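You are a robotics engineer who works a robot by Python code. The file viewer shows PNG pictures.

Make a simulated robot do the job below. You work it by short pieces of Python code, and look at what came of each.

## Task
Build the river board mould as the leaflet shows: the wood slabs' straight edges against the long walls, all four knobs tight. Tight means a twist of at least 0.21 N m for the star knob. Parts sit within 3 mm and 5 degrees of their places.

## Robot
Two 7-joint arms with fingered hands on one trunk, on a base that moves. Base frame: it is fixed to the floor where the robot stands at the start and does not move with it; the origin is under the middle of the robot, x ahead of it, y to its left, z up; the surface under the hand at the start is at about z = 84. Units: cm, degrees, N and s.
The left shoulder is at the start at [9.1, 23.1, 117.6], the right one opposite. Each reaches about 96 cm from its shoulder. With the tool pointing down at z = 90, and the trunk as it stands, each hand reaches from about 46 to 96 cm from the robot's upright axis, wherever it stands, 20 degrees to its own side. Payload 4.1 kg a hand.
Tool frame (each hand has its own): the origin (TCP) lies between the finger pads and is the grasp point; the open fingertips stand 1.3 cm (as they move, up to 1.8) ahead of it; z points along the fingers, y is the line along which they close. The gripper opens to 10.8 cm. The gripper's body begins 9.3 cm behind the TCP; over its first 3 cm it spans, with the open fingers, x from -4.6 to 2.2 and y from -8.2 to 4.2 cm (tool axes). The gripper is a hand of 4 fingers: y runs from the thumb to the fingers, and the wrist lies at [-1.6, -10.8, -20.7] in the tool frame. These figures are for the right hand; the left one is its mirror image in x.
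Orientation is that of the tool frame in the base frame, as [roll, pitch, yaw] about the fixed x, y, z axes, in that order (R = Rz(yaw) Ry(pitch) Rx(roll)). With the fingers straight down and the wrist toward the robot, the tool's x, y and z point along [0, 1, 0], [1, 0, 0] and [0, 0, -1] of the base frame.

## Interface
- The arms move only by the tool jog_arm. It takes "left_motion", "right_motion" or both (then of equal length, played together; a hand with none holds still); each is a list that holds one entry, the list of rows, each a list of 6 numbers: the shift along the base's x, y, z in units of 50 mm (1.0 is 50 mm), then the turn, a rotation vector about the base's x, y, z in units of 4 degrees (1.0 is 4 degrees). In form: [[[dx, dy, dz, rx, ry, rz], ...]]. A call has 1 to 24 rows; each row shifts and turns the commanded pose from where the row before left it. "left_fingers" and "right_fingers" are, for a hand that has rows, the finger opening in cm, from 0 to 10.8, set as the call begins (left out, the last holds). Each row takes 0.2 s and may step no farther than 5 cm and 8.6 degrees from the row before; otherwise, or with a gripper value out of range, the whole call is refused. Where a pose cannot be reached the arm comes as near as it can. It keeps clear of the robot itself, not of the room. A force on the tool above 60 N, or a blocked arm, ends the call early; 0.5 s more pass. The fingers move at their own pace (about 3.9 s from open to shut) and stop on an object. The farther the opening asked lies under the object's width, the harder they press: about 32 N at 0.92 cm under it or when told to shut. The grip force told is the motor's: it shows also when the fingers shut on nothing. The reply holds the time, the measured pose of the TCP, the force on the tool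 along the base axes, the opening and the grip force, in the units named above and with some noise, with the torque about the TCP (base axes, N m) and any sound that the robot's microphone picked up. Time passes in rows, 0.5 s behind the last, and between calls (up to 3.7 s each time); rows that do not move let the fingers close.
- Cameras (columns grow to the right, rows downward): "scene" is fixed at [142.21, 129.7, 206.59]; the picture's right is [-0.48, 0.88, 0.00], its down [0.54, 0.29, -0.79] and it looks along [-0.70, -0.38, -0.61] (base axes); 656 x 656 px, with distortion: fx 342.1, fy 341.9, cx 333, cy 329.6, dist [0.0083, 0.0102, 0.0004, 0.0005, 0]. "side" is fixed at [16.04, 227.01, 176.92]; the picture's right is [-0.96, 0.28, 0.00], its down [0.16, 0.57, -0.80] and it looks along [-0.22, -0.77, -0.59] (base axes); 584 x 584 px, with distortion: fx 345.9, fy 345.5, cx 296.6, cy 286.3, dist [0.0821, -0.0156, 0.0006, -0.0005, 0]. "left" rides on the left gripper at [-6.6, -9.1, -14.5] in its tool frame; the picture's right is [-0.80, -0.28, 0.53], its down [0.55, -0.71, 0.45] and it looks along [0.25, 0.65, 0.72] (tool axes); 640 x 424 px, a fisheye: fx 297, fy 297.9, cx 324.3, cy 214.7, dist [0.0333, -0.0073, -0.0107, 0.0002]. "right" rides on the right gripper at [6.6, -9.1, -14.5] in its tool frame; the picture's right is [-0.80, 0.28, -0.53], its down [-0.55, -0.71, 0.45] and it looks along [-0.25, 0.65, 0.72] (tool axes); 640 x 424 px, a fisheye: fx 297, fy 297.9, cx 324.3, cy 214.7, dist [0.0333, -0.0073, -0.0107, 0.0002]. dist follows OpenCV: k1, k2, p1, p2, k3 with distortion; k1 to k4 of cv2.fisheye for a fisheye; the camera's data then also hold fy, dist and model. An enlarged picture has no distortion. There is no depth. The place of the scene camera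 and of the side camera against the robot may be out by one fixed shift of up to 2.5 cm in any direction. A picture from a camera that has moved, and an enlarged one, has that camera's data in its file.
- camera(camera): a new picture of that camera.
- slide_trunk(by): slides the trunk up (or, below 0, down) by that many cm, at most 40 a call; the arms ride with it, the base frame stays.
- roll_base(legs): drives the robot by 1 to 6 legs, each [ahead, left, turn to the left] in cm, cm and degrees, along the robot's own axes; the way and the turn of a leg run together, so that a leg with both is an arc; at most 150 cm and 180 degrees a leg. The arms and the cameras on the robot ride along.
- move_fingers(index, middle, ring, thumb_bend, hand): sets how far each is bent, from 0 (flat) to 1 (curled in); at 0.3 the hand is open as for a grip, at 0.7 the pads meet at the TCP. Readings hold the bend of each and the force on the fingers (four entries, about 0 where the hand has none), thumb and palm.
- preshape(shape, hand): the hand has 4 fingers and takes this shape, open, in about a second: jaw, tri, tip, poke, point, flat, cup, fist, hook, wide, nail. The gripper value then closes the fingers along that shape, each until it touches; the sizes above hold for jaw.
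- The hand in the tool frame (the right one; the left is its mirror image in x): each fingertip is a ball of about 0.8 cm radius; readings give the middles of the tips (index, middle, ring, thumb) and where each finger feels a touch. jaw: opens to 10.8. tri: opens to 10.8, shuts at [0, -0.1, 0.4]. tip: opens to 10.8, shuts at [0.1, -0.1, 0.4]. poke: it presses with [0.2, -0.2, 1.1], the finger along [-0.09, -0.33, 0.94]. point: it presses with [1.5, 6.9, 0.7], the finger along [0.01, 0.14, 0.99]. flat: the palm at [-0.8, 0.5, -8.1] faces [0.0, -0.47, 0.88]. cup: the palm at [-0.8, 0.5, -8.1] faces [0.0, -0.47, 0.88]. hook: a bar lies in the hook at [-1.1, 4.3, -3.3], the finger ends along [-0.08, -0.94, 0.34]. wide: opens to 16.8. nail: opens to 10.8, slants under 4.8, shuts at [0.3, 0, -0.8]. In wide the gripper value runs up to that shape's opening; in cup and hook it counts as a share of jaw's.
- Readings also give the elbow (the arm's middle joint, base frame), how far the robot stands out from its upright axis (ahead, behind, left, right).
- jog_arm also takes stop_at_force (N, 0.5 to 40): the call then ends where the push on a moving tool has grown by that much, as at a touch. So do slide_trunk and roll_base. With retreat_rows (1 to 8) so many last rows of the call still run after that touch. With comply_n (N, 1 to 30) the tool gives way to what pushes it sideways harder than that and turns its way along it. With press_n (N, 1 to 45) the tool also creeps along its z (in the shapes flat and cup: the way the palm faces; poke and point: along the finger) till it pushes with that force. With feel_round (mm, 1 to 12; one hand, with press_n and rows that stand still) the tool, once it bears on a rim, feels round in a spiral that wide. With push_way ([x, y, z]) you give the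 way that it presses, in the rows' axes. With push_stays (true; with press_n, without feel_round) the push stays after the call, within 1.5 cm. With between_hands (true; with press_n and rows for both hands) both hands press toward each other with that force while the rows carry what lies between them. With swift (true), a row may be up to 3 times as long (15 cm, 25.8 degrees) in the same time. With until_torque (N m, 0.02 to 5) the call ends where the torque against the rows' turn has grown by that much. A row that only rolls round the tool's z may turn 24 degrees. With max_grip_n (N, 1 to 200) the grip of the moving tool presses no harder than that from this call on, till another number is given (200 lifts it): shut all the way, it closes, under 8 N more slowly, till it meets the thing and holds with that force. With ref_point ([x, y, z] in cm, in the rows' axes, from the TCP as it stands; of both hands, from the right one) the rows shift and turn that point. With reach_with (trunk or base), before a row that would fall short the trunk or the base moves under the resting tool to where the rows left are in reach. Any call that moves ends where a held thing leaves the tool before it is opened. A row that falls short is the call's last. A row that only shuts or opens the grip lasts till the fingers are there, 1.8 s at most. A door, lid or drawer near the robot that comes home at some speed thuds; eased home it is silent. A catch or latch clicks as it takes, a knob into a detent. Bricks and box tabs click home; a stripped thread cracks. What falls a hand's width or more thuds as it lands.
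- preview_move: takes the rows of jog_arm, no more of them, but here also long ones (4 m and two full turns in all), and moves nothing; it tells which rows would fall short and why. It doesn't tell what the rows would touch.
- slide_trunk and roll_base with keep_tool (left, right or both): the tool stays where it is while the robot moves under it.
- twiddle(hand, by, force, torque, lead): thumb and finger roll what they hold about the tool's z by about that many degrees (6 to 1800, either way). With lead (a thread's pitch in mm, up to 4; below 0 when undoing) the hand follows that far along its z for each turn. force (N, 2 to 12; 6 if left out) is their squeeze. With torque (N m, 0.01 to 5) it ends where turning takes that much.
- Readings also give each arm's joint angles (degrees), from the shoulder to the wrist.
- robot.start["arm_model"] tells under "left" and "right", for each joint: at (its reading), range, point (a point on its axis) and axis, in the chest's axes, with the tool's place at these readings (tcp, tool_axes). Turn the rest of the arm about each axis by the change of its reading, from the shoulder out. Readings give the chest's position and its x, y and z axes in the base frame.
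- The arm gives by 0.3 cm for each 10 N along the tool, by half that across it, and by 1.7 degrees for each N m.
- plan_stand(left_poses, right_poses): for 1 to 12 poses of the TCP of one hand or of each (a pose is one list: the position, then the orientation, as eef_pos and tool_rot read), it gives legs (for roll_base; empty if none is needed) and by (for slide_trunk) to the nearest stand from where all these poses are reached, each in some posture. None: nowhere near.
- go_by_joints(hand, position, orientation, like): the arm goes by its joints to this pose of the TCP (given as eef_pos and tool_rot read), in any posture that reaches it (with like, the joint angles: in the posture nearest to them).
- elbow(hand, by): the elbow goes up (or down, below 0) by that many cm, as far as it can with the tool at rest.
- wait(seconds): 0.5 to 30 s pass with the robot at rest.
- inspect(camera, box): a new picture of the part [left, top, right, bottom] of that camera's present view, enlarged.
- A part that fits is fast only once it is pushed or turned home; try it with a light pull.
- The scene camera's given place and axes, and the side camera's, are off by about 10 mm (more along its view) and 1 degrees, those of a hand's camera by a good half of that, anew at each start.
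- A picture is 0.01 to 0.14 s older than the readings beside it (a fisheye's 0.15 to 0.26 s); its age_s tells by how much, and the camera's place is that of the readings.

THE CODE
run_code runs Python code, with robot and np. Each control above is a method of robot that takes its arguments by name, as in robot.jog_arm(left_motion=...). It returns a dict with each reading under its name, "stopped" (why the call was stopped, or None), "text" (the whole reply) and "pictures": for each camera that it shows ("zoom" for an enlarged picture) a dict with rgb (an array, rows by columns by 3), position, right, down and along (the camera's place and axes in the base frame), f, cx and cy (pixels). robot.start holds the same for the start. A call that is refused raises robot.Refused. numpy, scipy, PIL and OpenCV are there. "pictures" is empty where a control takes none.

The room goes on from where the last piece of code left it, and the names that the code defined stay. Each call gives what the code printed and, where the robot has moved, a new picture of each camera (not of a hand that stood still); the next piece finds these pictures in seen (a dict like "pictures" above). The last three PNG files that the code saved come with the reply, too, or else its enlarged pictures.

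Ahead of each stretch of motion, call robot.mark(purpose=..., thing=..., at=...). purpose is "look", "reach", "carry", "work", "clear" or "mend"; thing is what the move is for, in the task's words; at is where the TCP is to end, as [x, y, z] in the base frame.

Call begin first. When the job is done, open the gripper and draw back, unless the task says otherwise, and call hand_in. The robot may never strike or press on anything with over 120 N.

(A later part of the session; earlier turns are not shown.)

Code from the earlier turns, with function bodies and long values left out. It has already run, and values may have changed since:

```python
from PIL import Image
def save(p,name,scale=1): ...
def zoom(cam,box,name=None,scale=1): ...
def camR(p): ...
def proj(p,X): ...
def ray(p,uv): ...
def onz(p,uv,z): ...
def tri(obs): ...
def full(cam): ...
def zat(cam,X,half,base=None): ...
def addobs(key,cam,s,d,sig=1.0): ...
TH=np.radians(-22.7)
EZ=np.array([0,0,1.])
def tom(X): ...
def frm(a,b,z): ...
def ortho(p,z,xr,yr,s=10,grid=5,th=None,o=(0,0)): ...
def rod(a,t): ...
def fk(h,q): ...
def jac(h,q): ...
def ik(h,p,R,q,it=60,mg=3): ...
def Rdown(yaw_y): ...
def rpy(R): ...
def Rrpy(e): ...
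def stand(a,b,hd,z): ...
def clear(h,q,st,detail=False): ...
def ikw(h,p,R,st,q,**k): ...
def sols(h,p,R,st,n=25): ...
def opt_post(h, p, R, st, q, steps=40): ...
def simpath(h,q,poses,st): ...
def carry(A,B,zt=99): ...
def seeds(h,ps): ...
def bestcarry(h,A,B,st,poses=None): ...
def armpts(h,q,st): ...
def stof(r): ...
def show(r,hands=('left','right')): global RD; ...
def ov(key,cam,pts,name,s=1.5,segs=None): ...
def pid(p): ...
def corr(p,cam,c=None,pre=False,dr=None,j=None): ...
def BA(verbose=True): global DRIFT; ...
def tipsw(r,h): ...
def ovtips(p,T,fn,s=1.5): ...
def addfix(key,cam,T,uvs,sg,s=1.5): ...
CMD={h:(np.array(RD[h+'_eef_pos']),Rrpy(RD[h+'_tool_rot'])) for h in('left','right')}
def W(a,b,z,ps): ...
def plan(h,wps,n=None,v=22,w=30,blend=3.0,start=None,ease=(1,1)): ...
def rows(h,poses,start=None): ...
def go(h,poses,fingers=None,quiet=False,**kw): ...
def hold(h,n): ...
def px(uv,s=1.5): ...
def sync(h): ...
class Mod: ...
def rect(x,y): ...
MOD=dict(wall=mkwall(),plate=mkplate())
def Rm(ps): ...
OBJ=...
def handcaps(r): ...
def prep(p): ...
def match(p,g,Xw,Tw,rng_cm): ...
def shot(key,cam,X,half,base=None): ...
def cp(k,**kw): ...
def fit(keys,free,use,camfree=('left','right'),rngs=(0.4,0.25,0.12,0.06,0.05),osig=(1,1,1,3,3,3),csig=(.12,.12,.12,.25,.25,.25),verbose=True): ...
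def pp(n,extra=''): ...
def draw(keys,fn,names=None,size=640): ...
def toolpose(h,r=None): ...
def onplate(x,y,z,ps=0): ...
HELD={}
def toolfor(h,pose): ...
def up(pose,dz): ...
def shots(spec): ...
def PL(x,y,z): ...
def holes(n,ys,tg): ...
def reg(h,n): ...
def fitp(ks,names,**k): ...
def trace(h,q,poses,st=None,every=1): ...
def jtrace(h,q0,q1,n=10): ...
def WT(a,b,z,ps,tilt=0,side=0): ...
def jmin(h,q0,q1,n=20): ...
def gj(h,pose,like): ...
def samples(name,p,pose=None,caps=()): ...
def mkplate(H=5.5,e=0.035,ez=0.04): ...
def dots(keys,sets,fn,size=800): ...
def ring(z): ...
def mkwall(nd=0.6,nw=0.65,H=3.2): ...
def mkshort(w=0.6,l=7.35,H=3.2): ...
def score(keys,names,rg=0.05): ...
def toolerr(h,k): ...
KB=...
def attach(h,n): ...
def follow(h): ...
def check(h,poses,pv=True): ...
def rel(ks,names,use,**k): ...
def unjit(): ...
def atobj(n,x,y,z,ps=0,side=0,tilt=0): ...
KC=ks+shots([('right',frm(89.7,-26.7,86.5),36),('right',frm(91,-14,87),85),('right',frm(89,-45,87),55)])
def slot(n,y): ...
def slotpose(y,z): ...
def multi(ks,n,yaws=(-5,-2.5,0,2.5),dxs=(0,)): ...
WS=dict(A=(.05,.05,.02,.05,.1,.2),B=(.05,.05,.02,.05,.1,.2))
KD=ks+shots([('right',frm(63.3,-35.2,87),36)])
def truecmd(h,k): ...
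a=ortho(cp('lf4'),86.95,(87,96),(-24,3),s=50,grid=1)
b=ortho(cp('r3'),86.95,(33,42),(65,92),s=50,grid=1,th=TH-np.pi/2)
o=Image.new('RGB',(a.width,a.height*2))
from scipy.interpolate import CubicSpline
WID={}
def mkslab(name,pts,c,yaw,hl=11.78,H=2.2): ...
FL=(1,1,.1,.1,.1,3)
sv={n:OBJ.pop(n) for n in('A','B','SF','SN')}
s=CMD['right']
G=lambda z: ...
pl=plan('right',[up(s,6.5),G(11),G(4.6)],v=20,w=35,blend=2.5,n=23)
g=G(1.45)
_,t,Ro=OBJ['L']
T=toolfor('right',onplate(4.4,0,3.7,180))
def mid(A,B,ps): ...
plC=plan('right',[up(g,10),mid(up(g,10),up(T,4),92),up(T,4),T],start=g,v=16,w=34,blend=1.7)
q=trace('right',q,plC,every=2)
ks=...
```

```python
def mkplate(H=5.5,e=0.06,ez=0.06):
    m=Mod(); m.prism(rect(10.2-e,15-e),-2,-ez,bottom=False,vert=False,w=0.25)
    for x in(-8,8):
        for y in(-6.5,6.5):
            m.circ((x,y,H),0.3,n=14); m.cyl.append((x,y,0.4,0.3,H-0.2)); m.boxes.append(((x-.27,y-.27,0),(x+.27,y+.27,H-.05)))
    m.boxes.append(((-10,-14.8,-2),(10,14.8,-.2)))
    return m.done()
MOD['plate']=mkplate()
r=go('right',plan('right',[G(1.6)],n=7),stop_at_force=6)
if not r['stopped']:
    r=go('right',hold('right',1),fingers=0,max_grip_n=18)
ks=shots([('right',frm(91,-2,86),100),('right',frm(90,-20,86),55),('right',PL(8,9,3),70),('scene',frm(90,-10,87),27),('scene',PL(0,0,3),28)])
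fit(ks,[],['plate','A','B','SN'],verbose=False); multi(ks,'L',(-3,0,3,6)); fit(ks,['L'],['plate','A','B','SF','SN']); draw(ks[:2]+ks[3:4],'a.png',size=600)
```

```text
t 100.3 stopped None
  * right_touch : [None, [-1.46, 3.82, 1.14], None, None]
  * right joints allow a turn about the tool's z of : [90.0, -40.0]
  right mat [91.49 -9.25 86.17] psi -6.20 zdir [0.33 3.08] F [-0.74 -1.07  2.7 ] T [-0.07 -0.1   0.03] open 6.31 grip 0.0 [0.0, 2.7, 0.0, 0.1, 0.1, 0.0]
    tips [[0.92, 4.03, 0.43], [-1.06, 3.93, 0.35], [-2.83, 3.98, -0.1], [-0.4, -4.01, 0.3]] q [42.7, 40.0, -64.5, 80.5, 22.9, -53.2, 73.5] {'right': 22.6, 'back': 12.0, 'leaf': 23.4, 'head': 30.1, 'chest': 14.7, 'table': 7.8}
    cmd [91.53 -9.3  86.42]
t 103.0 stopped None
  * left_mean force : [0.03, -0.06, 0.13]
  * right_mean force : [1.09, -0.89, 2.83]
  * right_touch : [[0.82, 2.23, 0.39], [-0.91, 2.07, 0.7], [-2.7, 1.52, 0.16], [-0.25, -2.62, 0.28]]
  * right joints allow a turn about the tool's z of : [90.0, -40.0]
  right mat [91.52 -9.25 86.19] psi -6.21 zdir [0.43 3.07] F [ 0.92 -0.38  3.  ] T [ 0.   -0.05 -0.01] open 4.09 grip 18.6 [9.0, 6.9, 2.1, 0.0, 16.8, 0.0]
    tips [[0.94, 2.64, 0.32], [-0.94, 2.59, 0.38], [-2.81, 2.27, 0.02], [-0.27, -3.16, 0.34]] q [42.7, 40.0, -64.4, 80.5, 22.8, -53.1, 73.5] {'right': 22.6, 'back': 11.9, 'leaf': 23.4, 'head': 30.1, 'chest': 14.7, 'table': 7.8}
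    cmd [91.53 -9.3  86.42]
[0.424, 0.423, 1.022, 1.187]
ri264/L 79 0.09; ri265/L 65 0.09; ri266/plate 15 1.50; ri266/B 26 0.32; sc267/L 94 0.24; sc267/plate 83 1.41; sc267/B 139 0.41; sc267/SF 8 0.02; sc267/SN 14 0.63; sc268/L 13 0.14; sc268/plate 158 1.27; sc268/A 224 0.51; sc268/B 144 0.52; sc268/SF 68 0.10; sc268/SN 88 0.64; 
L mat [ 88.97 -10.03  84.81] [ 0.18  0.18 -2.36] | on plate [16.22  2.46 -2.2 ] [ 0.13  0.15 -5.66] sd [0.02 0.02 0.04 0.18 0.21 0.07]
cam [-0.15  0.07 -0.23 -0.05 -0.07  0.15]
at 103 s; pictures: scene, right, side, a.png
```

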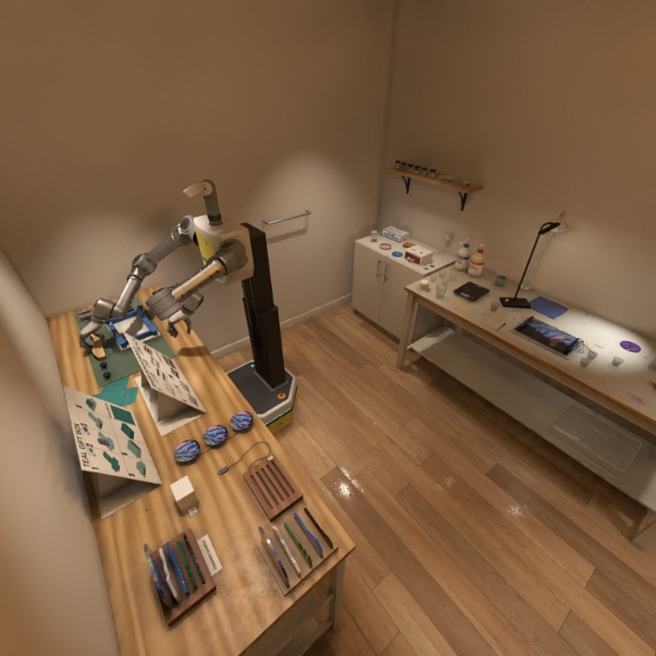

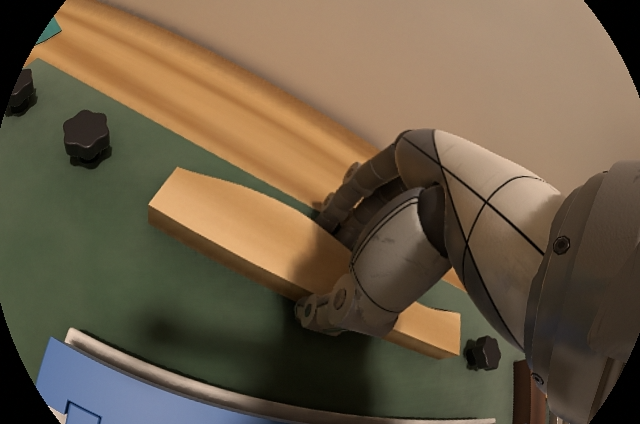

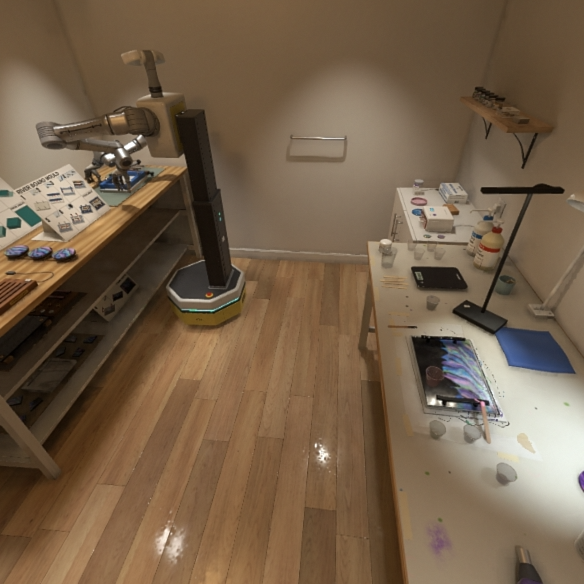

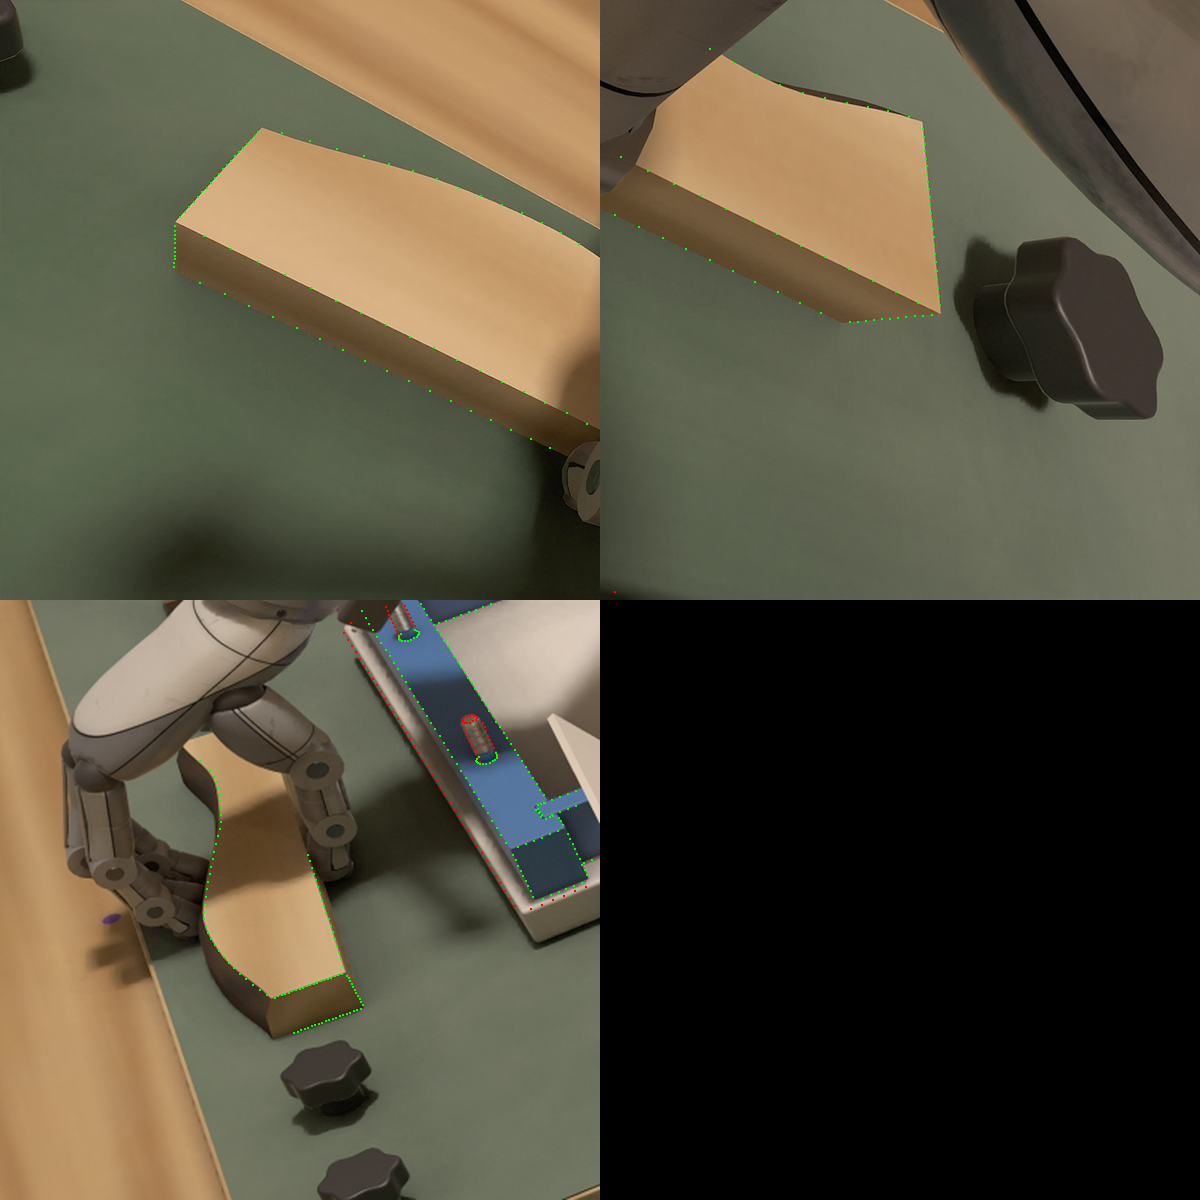

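```python
def mkplate(H=5.5,e=0.06,ez=0.06):
    m=Mod(); m.prism(rect(10.1-e,15-e),-2,-ez,bottom=False,vert=False,w=0.25)
    for x in(-8,8):
        for y in(-6.5,6.5):
            m.circ((x,y,H),0.3,n=14); m.cyl.append((x,y,0.4,0.3,H-0.2)); m.boxes.append(((x-.27,y-.27,0),(x+.27,y+.27,H-.05)))
    m.boxes.append(((-9.9,-14.8,-2),(9.9,14.8,-.2)))
    return m.done()
MOD['plate']=mkplate()
attach('right','L'); g=CMD['right']; T=toolfor('right',onplate(4.2,0,3.9,180))
pl=plan('right',[up(g,10.3),mid(up(g,10.3),up(T,4),92),up(T,4),T],v=16,w=34,blend=1.7)
if check('right',pl):
    robot.mark(purpose='carry',thing='light wood slab',at=up(T,-3.9)[0].round(1).tolist())
    r=go('right',pl); follow('right')
    SP=[('right',PL(3,-11,4),70),('right',PL(3,11.5,4),50),('right',PL(8,-4,3),75),('left',PL(2,11,4),45),('left',PL(-6,10,3),45),('scene',PL(3,10,4),16),('scene',PL(0,-2,3),28)]
    ks=shots(SP); rel(ks,[],['A','B','SF','SN'],verbose=False); multi(ks,'L',(-4,-2,0,2,4),(-.4,.4))
    SS=(.05,.05,.02,.1,.5,.2); WS.update(SF=SS,SN=SS)
    rel(ks,['L','A','B','SF','SN'],[],osig=dict(L=(1,1,1,3,3,3),**WS),rngs=(.1,.06,.04)); draw(ks[:4]+ks[5:],'a.png',size=560)
def gaps(n):
    _,t,R=OBJ[n]; _,t0,R0=OBJ['plate']; out=[]
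    for s in(1,-1):
        for x in(0,WID[n](s*11.78)+.5):
            X=t+R@np.array([x,s*11.78,0]); q=R0.T@(X-t0); w='SN' if q[1]>0 else 'SF'; _,tw,Rw=OBJ[w]
            out.append('%s x%.2f gap %.3f z %.2f'%(w,q[0],abs((Rw.T@(X-tw))[0])-0.6,q[2]))
    print(' | '.join(out))
gaps('L')
```

```text
n 35 max step 3.19 cm 6.83 deg sim q [  61.   46.  -73.   82.  103. -101. -129.] clear 8.1 margin 12 err 0.02 dq 13
t 111.0 stopped None
  * right_touch : [[0.94, 2.26, 0.45], [-0.86, 1.88, 0.45], [-2.63, 1.57, 0.11], [-0.21, -2.73, 0.33]]
  * right joints allow a turn about the tool's z of : [240.0, -70.0]
  right mat [ 74.61 -14.21  91.97] psi 179.18 zdir [-0.44 -2.69] F [ 0.45 -0.57 -1.8 ] T [-0.   -0.02 -0.01] open 3.85 grip 18.4 [8.3, 5.9, 2.1, 0.0, 16.8, 0.1]
    tips [[0.91, 2.68, 0.36], [-0.96, 2.49, 0.48], [-2.89, 2.11, 0.03], [-0.27, -3.16, 0.34]] q [60.3, 45.8, -73.0, 82.6, 102.7, -100.8, -128.4] {'right': 22.6, 'back': 17.9, 'leaf': 26.3, 'head': 27.0, 'chest': 16.0, 'table': 13.8}
    cmd [ 74.64 -14.17  92.53]
[1.279, 0.516, 0.64, 0.515, 0.516, 0.518, 1.08, 0.896, 1.323, 1.333]
ri269/L 53 0.22; ri269/A 10 0.29; ri269/B 26 0.43; ri269/SF 72 0.59; ri269/plate 31 0.47; ri270/L 63 0.12; ri270/B 26 0.29; ri270/SN 36 0.28; ri270/plate 20 0.40; ri271/L 4 0.09; ri271/B 64 0.72; ri271/plate 14 1.34; le272/L 82 0.23; le272/A 17 0.67; le272/B 72 0.53; le272/SN 112 0.24; le272/plate 21 0.28; le273/L 13 0.26; le273/A 99 0.77; le273/B 9 0.21; le273/SN 66 0.28; le273/plate 37 1.00; sc274/L 77 0.43; sc274/A 98 0.44; sc274/B 123 0.28; sc274/SF 4 0.27; sc274/SN 85 0.28; sc274/plate 83 0.86; sc275/L 84 0.25; sc275/A 226 0.35; sc275/B 172 0.19; sc275/SF 33 0.53; sc275/SN 88 0.34; sc275/plate 188 0.56; 
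L mat [ 77.11 -13.02  90.61] [  -1.24    0.5  -176.47] | on plate [4.21 0.16 3.59] [  -1.19    0.52 -179.78] sd [0.01 0.01 0.02 0.08 0.16 0.06]
A mat [ 64.89 -13.9   86.97] [0.11 0.05 3.14] | on plate [-8.04 -0.01 -0.05] [ 0.06  0.03 -0.17] sd [0.01 0.01 0.01 0.04 0.09 0.04]
B mat [ 80.94 -12.92  86.98] [  -0.1     0.04 -176.85] | on plate [ 8.04  0.04 -0.03] [ -0.05   0.06 179.84] sd [0.01 0.01 0.01 0.03 0.09 0.03]
SF mat [ 73.66 -25.98  86.95] [-0.03  1.58 93.75] | on plate [  0.02 -12.57  -0.06] [-0.05  1.63 90.44] sd [0.02 0.02 0.02 0.09 0.38 0.08]
SN mat [72.31 -0.93 87.  ] [-0.03 -0.45 93.55] | on plate [ 0.11 12.51 -0.02] [-0.05 -0.4  90.25] sd [0.01 0.01 0.01 0.07 0.2  0.09]
cam [ 0.03  0.15 -0.29 -0.22 -0.02  0.24]
cam [-0.05  0.24 -0.16  0.1   0.07 -0.14]
cam [-0.05  0.04  0.17  0.02 -0.    0.  ]
SF x4.26 gap 0.228 z 3.35 | SF x0.71 gap 0.243 z 3.32 | SN x4.16 gap -0.044 z 3.84 | SN x0.06 gap -0.045 z 3.80
at 111 s; pictures: scene, right, side, a.png
```

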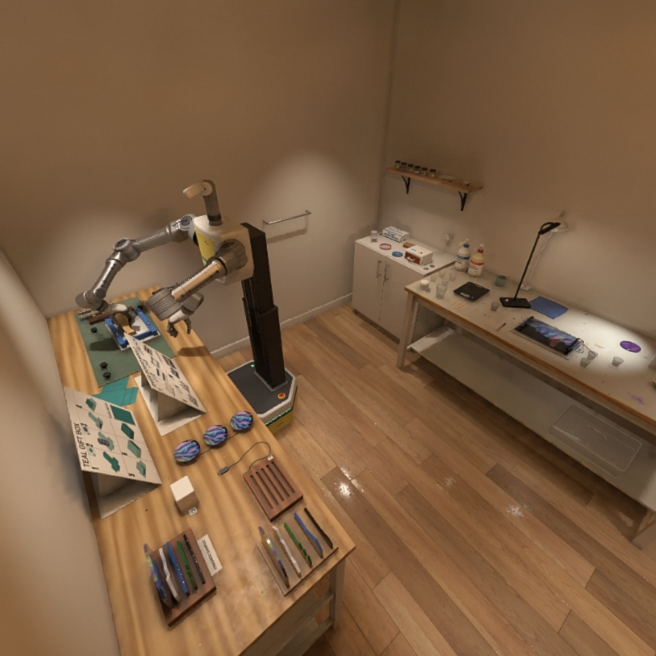

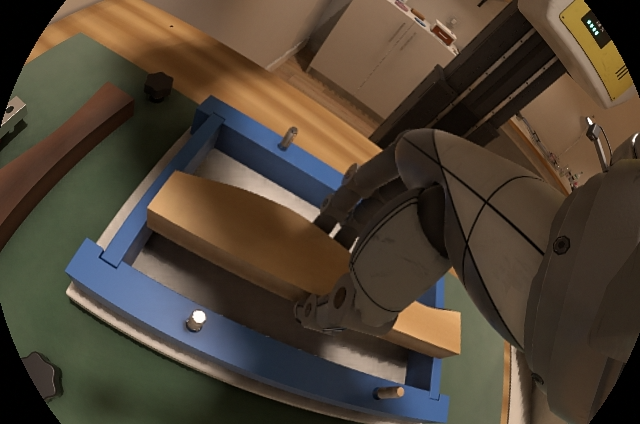

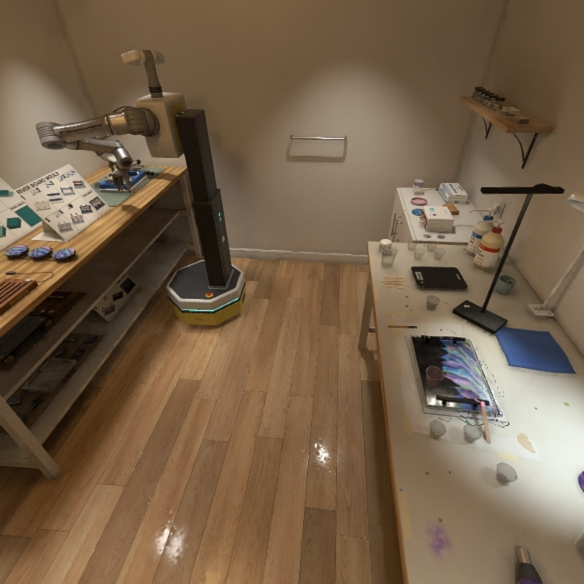

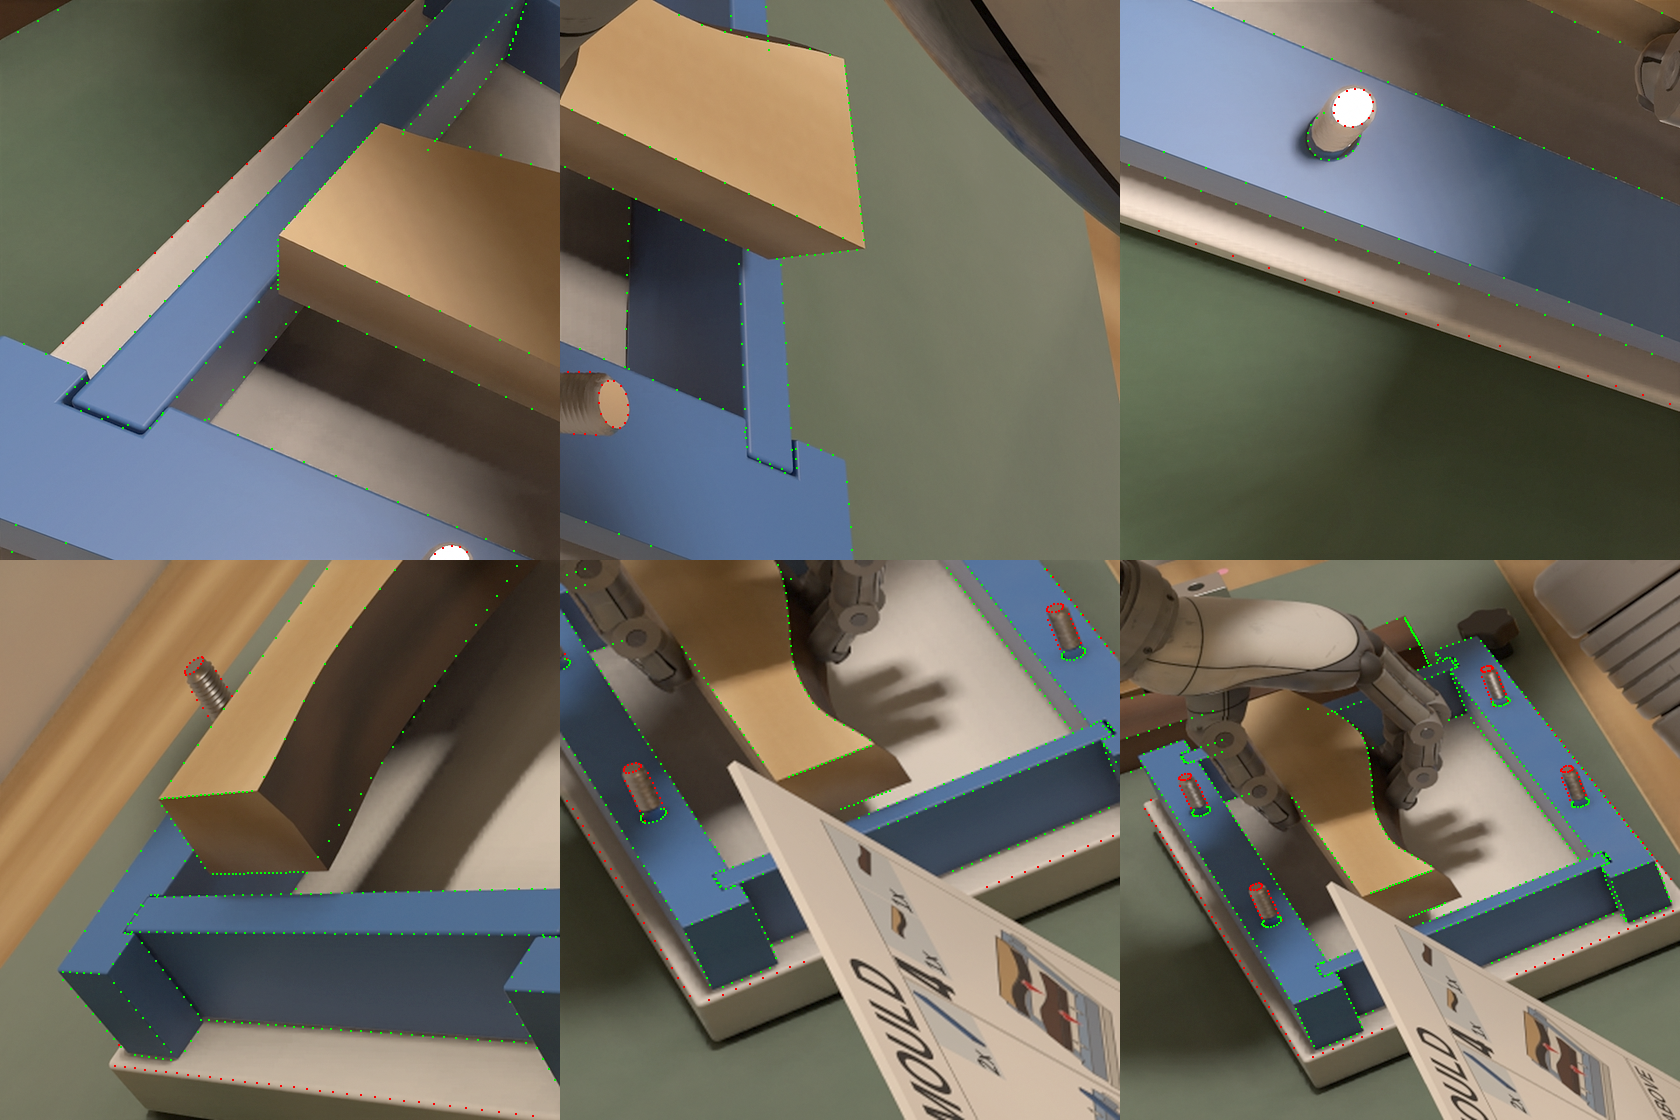

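```python
attach('right','L')
pl=plan('right',[toolfor('right',onplate(4.2,0.02,3.42,180.3))],n=3,ease=(0,0))
pl+=plan('right',[toolfor('right',onplate(4.2,0.02,2.8,180.3))],n=4,start=pl[-1],ease=(1,0))
pl+=plan('right',[toolfor('right',onplate(4.2,0.0,-0.1,180.3))],n=9,start=pl[-1],ease=(0,1))
r=go('right',pl,stop_at_force=5); follow('right')
SP=[('right',PL(3,-11,2),70),('right',PL(3,11.5,2),50),('right',PL(8,-4,3),75),('left',PL(2,9,3),50),('scene',PL(3,0,3),16),('scene',PL(0,-2,3),28)]
ks=shots(SP); rel(ks,[],['A','B','SF','SN'],verbose=False); multi(ks,'L',(-2,0,2))
rel(ks,['L'],['A','B','SF','SN'],rngs=(.1,.06,.04)); draw(ks,'a.png',size=560); gaps('L')
```

```text
t 114.7 stopped None
  * right_touch : [[1.09, 2.08, 0.5], [-0.87, 1.97, 0.55], [-2.67, 1.63, 0.07], [-0.18, -2.7, 0.38]]
  * right joints allow a turn about the tool's z of : [290.0, -70.0]
  right mat [ 74.57 -14.37  88.37] psi 179.26 zdir [-0.55 -4.09] F [0.74 0.31 0.  ] T [ 0.06  0.09 -0.01] open 3.88 grip 17.8 [7.3, 6.7, 2.5, 0.0, 16.3, 0.1]
    tips [[0.91, 2.53, 0.4], [-1.03, 2.41, 0.48], [-2.73, 2.06, 0.06], [-0.27, -3.16, 0.34]] q [58.5, 42.3, -74.3, 77.3, 99.5, -99.6, -130.6] {'right': 24.3, 'back': 17.6, 'leaf': 25.4, 'head': 27.0, 'chest': 15.3, 'table': 10.1}
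    cmd [ 74.66 -14.3   88.88]
[0.489, 0.497, 0.496]
ri276/L 53 0.08; ri276/plate 29 0.52; ri276/A 4 1.07; ri276/B 20 0.32; ri276/SF 64 1.04; ri277/L 57 0.08; ri277/plate 32 0.87; ri277/B 46 0.47; ri277/SN 47 0.42; ri278/L 7 0.10; ri278/plate 41 0.40; ri278/B 56 1.02; le279/L 37 0.63; le279/plate 30 0.33; le279/A 49 0.80; le279/B 108 0.34; le279/SN 117 0.22; sc280/L 34 0.91; sc280/plate 118 0.88; sc280/A 96 0.44; sc280/B 144 0.22; sc280/SF 19 0.59; sc280/SN 66 0.43; sc281/L 36 0.76; sc281/plate 187 0.56; sc281/A 226 0.36; sc281/B 158 0.24; sc281/SF 24 0.67; sc281/SN 88 0.20; 
L mat [ 77.31 -13.09  87.02] [   0.08    0.25 -176.15] | on plate [4.4  0.08 0.01] [   0.13    0.27 -179.46] sd [0.01 0.01 0.02 0.14 0.2  0.07]
cam [ 0.07  0.15 -0.16 -0.14 -0.07  0.12]
cam [ 0.18  0.23 -0.05  0.05 -0.07 -0.16]
cam [-0.06  0.11  0.16  0.03  0.   -0.  ]
SF x4.52 gap 0.237 z 0.04 | SF x0.97 gap 0.232 z 0.02 | SN x4.29 gap 0.063 z -0.02 | SN x0.19 gap 0.084 z -0.04
at 115 s; pictures: scene, right, side, a.png
```

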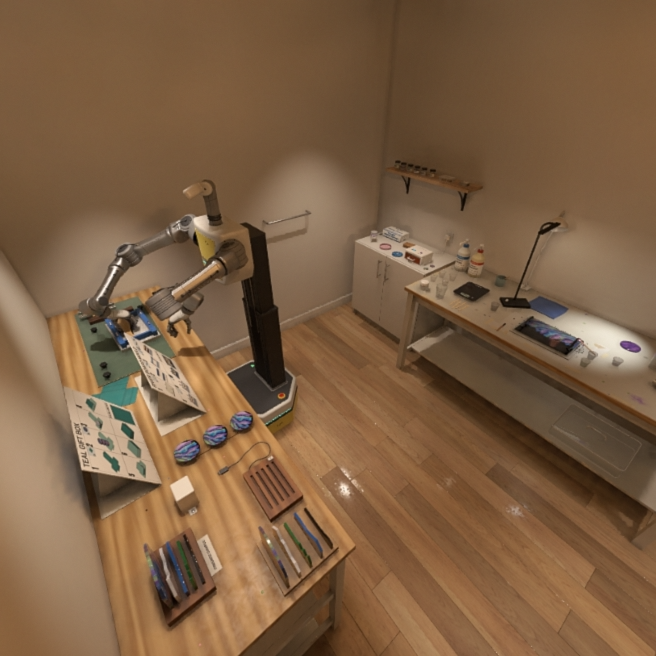

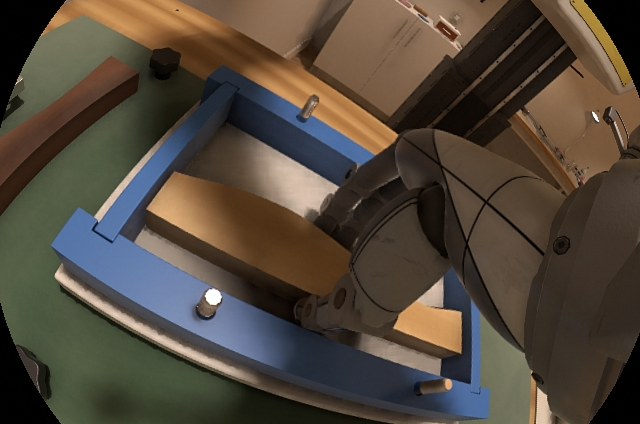

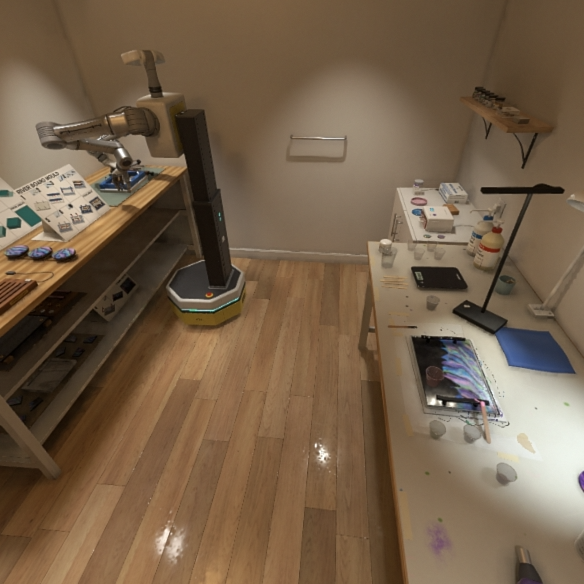

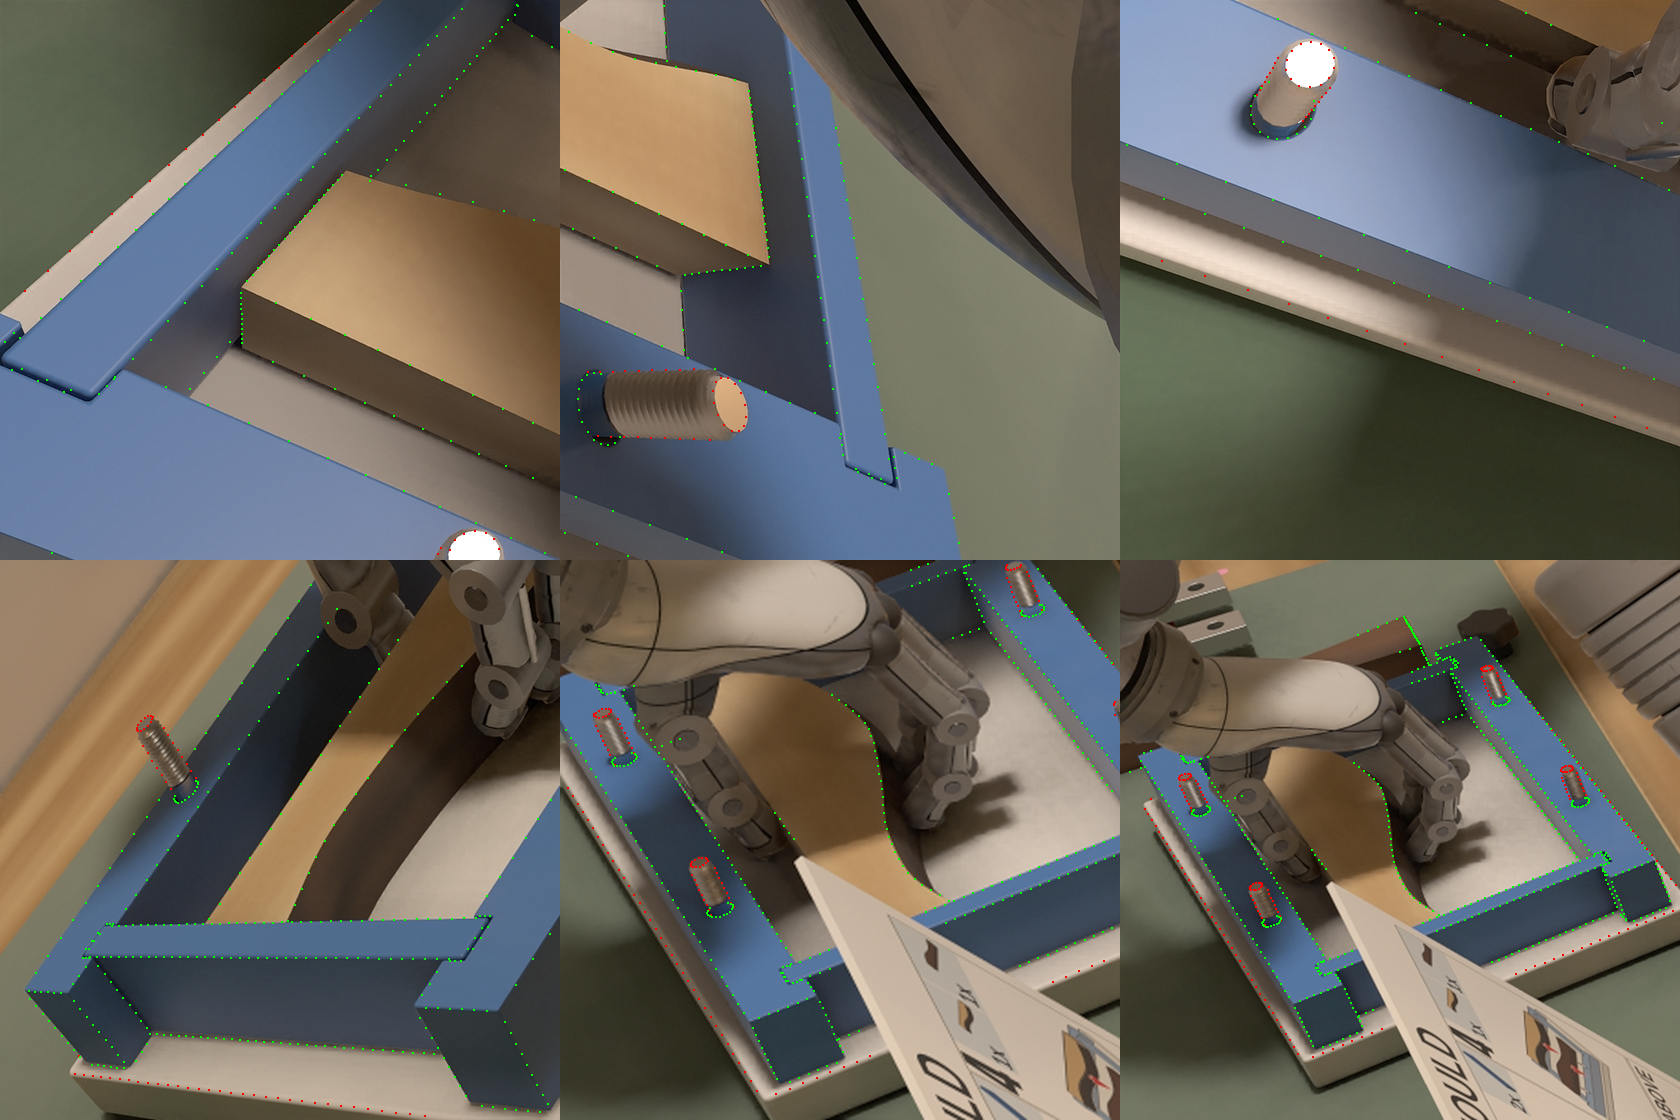

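```python
truecmd('right',ks[0]); CMD['right']=(CMD['right'][0],toolpose('right')[1])
def toplate(X): _,t0,R0=OBJ['plate']; return (np.array(X)-t0)@R0
def tipat(X,R,tip): return (X-R@np.array(tip,float),R)
s=CMD['right']; e1=OBJ['plate'][2][:,0]
Rp=WT(0,0,0,173.3,-14,3)[1]; IDX=(0.95,5.98,0.35)
A1=tipat(PL(-1.75,-1.3,1.35),Rp,IDX); A2=tipat(PL(1.65,-1.3,1.35),Rp,IDX)
print([toplate(A1[0]+Rp@np.array(t)).round(2) for t in[IDX,(-1,6.05,.36),(-2.8,6.1,0),(-.7,-5.95,.17)]])
p1=plan('right',[(s[0]+0.15*e1+0.3*EZ,s[1]),(s[0]+0.15*e1+3.6*EZ,s[1])],n=6,blend=0.3)
p2=plan('right',[A1],n=11,start=p1[-1])
if check('right',p1+p2+plan('right',[A2],start=A1)):
    robot.mark(purpose='reach',thing='light wood slab',at=A1[0].round(1).tolist())
    r=go('right',[s],fingers=5.5)
    r=go('right',p1)
    r=go('right',p2,fingers=10.5)
    ks=shots([('right',PL(3,-11,2),70),('right',PL(-6,-6,3),60),('right',PL(8,-4,3),75),('left',PL(2,5,3),50),('scene',PL(3,0,3),16),('scene',PL(0,-2,3),28)])
    rel(ks,['L'],['A','B','SF','SN']); draw(ks,'a.png',size=560); gaps('L')
    e=toolerr('right',ks[0]); print('tips',toplate(tipsw(RD,'right')+e[0]))
```

```text
tool true [ 74.71 -14.14  88.38]
[array([-1.75, -1.3 ,  1.35]), array([-1.45,  0.62,  1.22]), array([-1.25,  2.43,  1.47]), array([ 9.91, -1.67,  4.33])]
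n 21 max step 1.28 cm 1.81 deg sim q [  59.   45.  -72.   79.   92.  -90. -126.] clear 10.0 margin 13 err 0.02 dq 3
t 116.4 stopped None
  * left_mean force : [0.04, -0.09, -0.19]
  * right_mean force : [-2.63, 0.73, 0.3]
  * right_touch : [None, None, None, [-0.23, -5.32, -1.76]]
  * right joints allow a turn about the tool's z of : [290.0, -70.0]
  right mat [ 74.59 -14.4   88.29] psi 179.08 zdir [-0.36 -3.89] F [-5.83 -1.35 -0.4 ] T [ 0.01 -0.09 -0.02] open 5.47 grip 0.1 [0.1, 0.1, 0.0, 0.0, 6.8, 0.1]
    tips [[0.87, 3.56, 0.44], [-1.05, 3.56, 0.4], [-2.76, 3.45, 0.12], [-0.27, -3.54, 0.34]] q [58.4, 42.4, -74.4, 77.7, 99.4, -99.5, -130.4] {'right': 24.0, 'back': 17.8, 'leaf': 25.5, 'head': 27.1, 'chest': 15.3, 'table': 10.1}
    cmd [ 74.71 -14.14  88.38]
t 118.0 stopped None
  * right joints allow a turn about the tool's z of : [240.0, -70.0]
  right mat [ 74.93 -14.35  91.81] psi 179.07 zdir [-0.46 -3.89] F [ 0.08 -0.18 -0.4 ] T [ 0.02 -0.   -0.04] open 5.59 grip 0.1 [0.0, 0.0, 0.0, 0.0, 0.1, 0.1]
    tips [[0.87, 3.56, 0.44], [-1.05, 3.56, 0.4], [-2.76, 3.45, 0.12], [-0.41, -3.56, 0.29]] q [60.2, 44.9, -72.6, 81.4, 101.6, -102.0, -128.0] {'right': 22.9, 'back': 17.3, 'leaf': 26.2, 'head': 26.9, 'chest': 15.8, 'table': 13.8}
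    cmd [ 74.86 -14.13  91.98]
t 120.5 stopped None
  * right joints allow a turn about the tool's z of : [270.0, -130.0]
  right mat [ 77.04 -14.63  90.15] psi 173.51 zdir [13.21 -4.51] F [ 0.6  0.9 -0.4] T [-0.01 -0.02  0.  ] open 10.36 grip 0.0 [0.0, 0.0, 0.1, 0.1, 0.0, 0.1]
    tips [[0.85, 5.84, 0.41], [-0.91, 6.07, 0.36], [-2.82, 6.08, 0.01], [-0.68, -5.98, 0.2]] q [57.8, 49.5, -73.2, 90.2, 92.4, -88.5, -120.3] {'right': 20.0, 'back': 20.4, 'leaf': 27.4, 'head': 27.9, 'chest': 16.8, 'table': 14.0}
    cmd [ 77.05 -14.53  90.1 ]
ri282/L 59 0.15; ri282/plate 20 0.58; ri282/B 24 0.48; ri282/SF 65 0.69; ri283/plate 32 0.46; ri283/A 67 0.61; ri284/L 19 0.43; ri284/plate 21 1.88; ri284/B 39 0.33; le285/L 38 0.31; le285/plate 61 0.48; le285/A 61 0.35; le285/B 78 0.38; le285/SN 86 0.19; sc286/L 70 0.59; sc286/plate 85 0.92; sc286/A 97 0.35; sc286/B 118 0.52; sc286/SF 24 0.42; sc286/SN 66 0.32; sc287/L 70 0.45; sc287/plate 152 0.66; sc287/A 228 0.35; sc287/B 127 0.50; sc287/SF 29 0.19; sc287/SN 88 0.30; 
L mat [ 77.12 -13.08  87.  ] [  -0.11   -0.06 -176.49] | on plate [ 4.22  0.1  -0.02] [  -0.06   -0.04 -179.79] sd [0.01 0.01 0.01 0.08 0.31 0.07]
cam [ 0.07  0.17 -0.29 -0.17 -0.05  0.1 ]
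cam [ 0.19  0.19 -0.12  0.36  0.15  0.17]
cam [-0.14  0.09  0.15  0.01  0.02  0.04]
SF x4.26 gap 0.258 z -0.03 | SF x0.71 gap 0.273 z -0.03 | SN x4.17 gap 0.044 z -0.01 | SN x0.07 gap 0.041 z -0.00
tips [[-1.56 -1.15  1.55]
 [-1.47  0.62  1.45]
 [-1.21  2.53  1.69]
 [ 9.98 -1.58  4.49]]
at 121 s; pictures: scene, right, side, a.png
```

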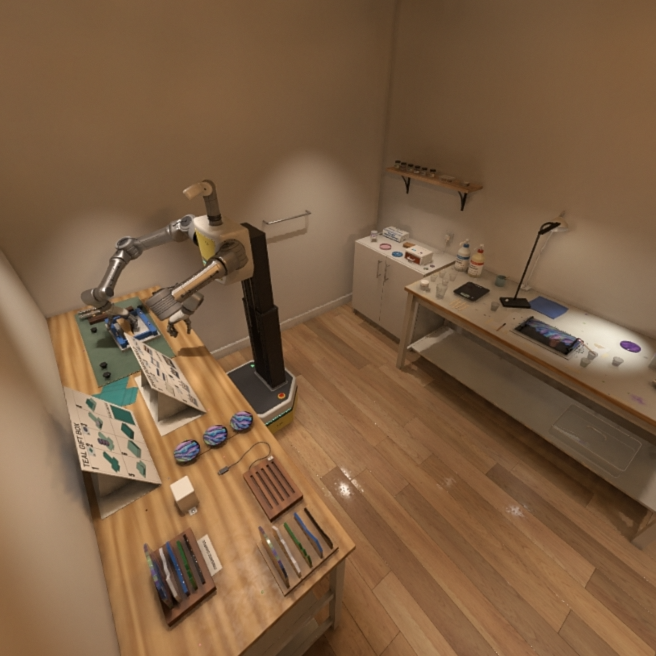

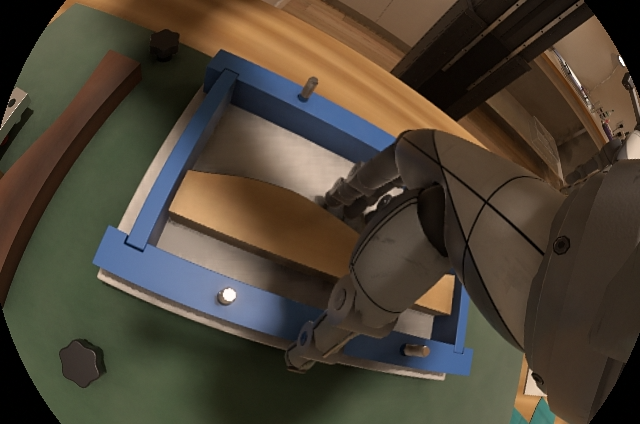

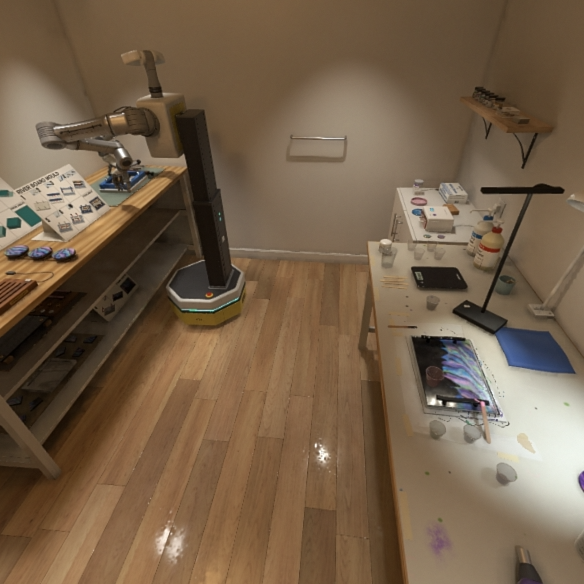

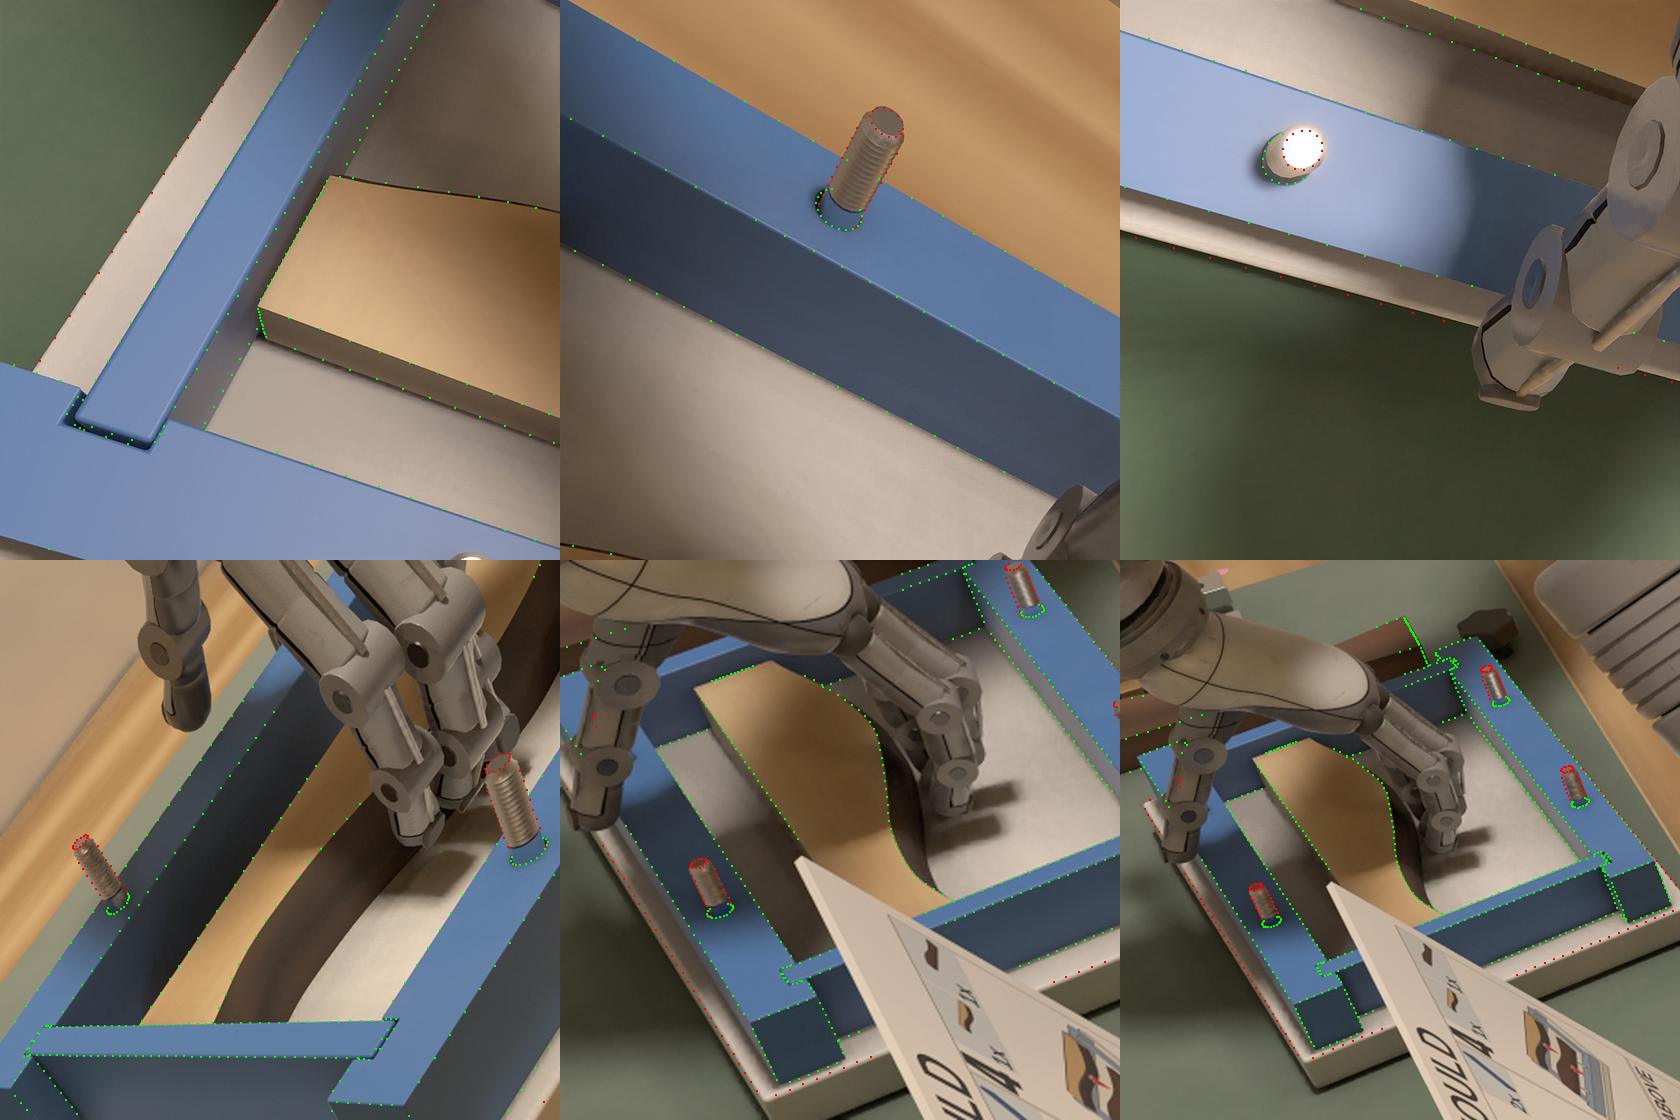

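```python
s=CMD['right']
robot.mark(purpose='work',thing='light wood slab',at=(s[0]+3.05*e1-0.25*EZ).round(1).tolist())
r=go('right',plan('right',[(s[0]+0.3*e1-0.25*EZ,s[1]),(s[0]+3.05*e1-0.25*EZ,s[1])],n=11,blend=0.2),stop_at_force=4)
ks=shots([('right',PL(5,-10,2),70),('right',PL(-6,-6,3),60),('right',PL(7,-3,3),75),('right',PL(6,10,3),50),('left',PL(2,5,3),50),('scene',PL(3,0,3),16),('scene',PL(0,-2,3),28)])
OBJ['L'][1]=OBJ['L'][1]+2.55*e1
rel(ks,[],['A','B','SF','SN'],verbose=False); multi(ks,'L',(-1,0,1),(0,.3))
rel(ks,['L','B'],['A','SF','SN'],osig=dict(L=FL,**WS),rngs=(.1,.06,.04)); draw(ks[:4]+ks[5:],'a.png',size=560); gaps('L')
```

```text
t 123.2 stopped None
  * right joints allow a turn about the tool's z of : [330.0, -120.0]
  right mat [ 80.04 -14.46  89.8 ] psi 173.38 zdir [13.11 -4.42] F [-0.3  0.2 -0.1] T [ 0.01  0.02 -0.03] open 10.25 grip 0.1 [0.3, 0.3, 0.1, 0.0, 0.0, 0.0]
    tips [[0.86, 5.94, 0.39], [-0.91, 6.07, 0.36], [-2.82, 6.08, 0.01], [-0.68, -5.98, 0.2]] q [59.3, 45.5, -72.9, 81.3, 92.6, -89.7, -124.9] {'right': 22.4, 'back': 17.3, 'leaf': 26.8, 'head': 27.2, 'chest': 16.0, 'table': 13.6}
    cmd [ 80.1  -14.36  89.85]
[0.579, 0.58, 0.575, 0.577, 0.569, 0.579]
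ri288/L 27 0.11; ri288/B 57 0.90; ri288/plate 47 0.37; ri288/SF 41 0.58; ri289/plate 32 0.41; ri289/A 83 0.67; ri289/SF 5 0.86; ri290/L 3 2.78; ri290/B 44 0.59; ri290/plate 33 0.27; ri291/L 10 0.23; ri291/B 65 0.44; ri291/plate 40 0.70; ri291/SN 7 0.53; le292/L 38 0.27; le292/B 71 0.40; le292/plate 58 0.55; le292/A 61 0.33; le292/SF 1 0.85; le292/SN 86 0.19; sc293/L 40 0.60; sc293/B 137 0.23; sc293/plate 100 0.95; sc293/A 96 0.35; sc293/SF 44 0.43; sc293/SN 66 0.32; sc294/L 41 0.60; sc294/B 136 0.21; sc294/plate 161 0.58; sc294/A 227 0.39; sc294/SF 51 0.74; sc294/SN 86 0.32; 
L mat [ 79.66 -12.94  86.98] [  -0.05    0.56 -176.07] | on plate [ 6.76  0.1  -0.03] [  -0.01    0.57 -179.37] sd [0.01 0.01 0.01 0.06 0.1  0.11]
B mat [ 80.95 -12.92  86.97] [  -0.07    0.03 -176.69] | on plate [ 8.05  0.04 -0.04] [  -0.03    0.04 -180.  ] sd [0.01 0.01 0.01 0.03 0.09 0.02]
cam [ 0.08  0.19 -0.26 -0.14 -0.01  0.08]
cam [ 0.13  0.15  0.03  0.09  0.02 -0.05]
cam [-0.09  0.06  0.17  0.05  0.02 -0.04]
SF x6.89 gap 0.237 z -0.03 | SF x3.34 gap 0.227 z -0.07 | SN x6.63 gap 0.057 z -0.03 | SN x2.53 gap 0.085 z -0.07
at 123 s; pictures: scene, right, side, a.png
```

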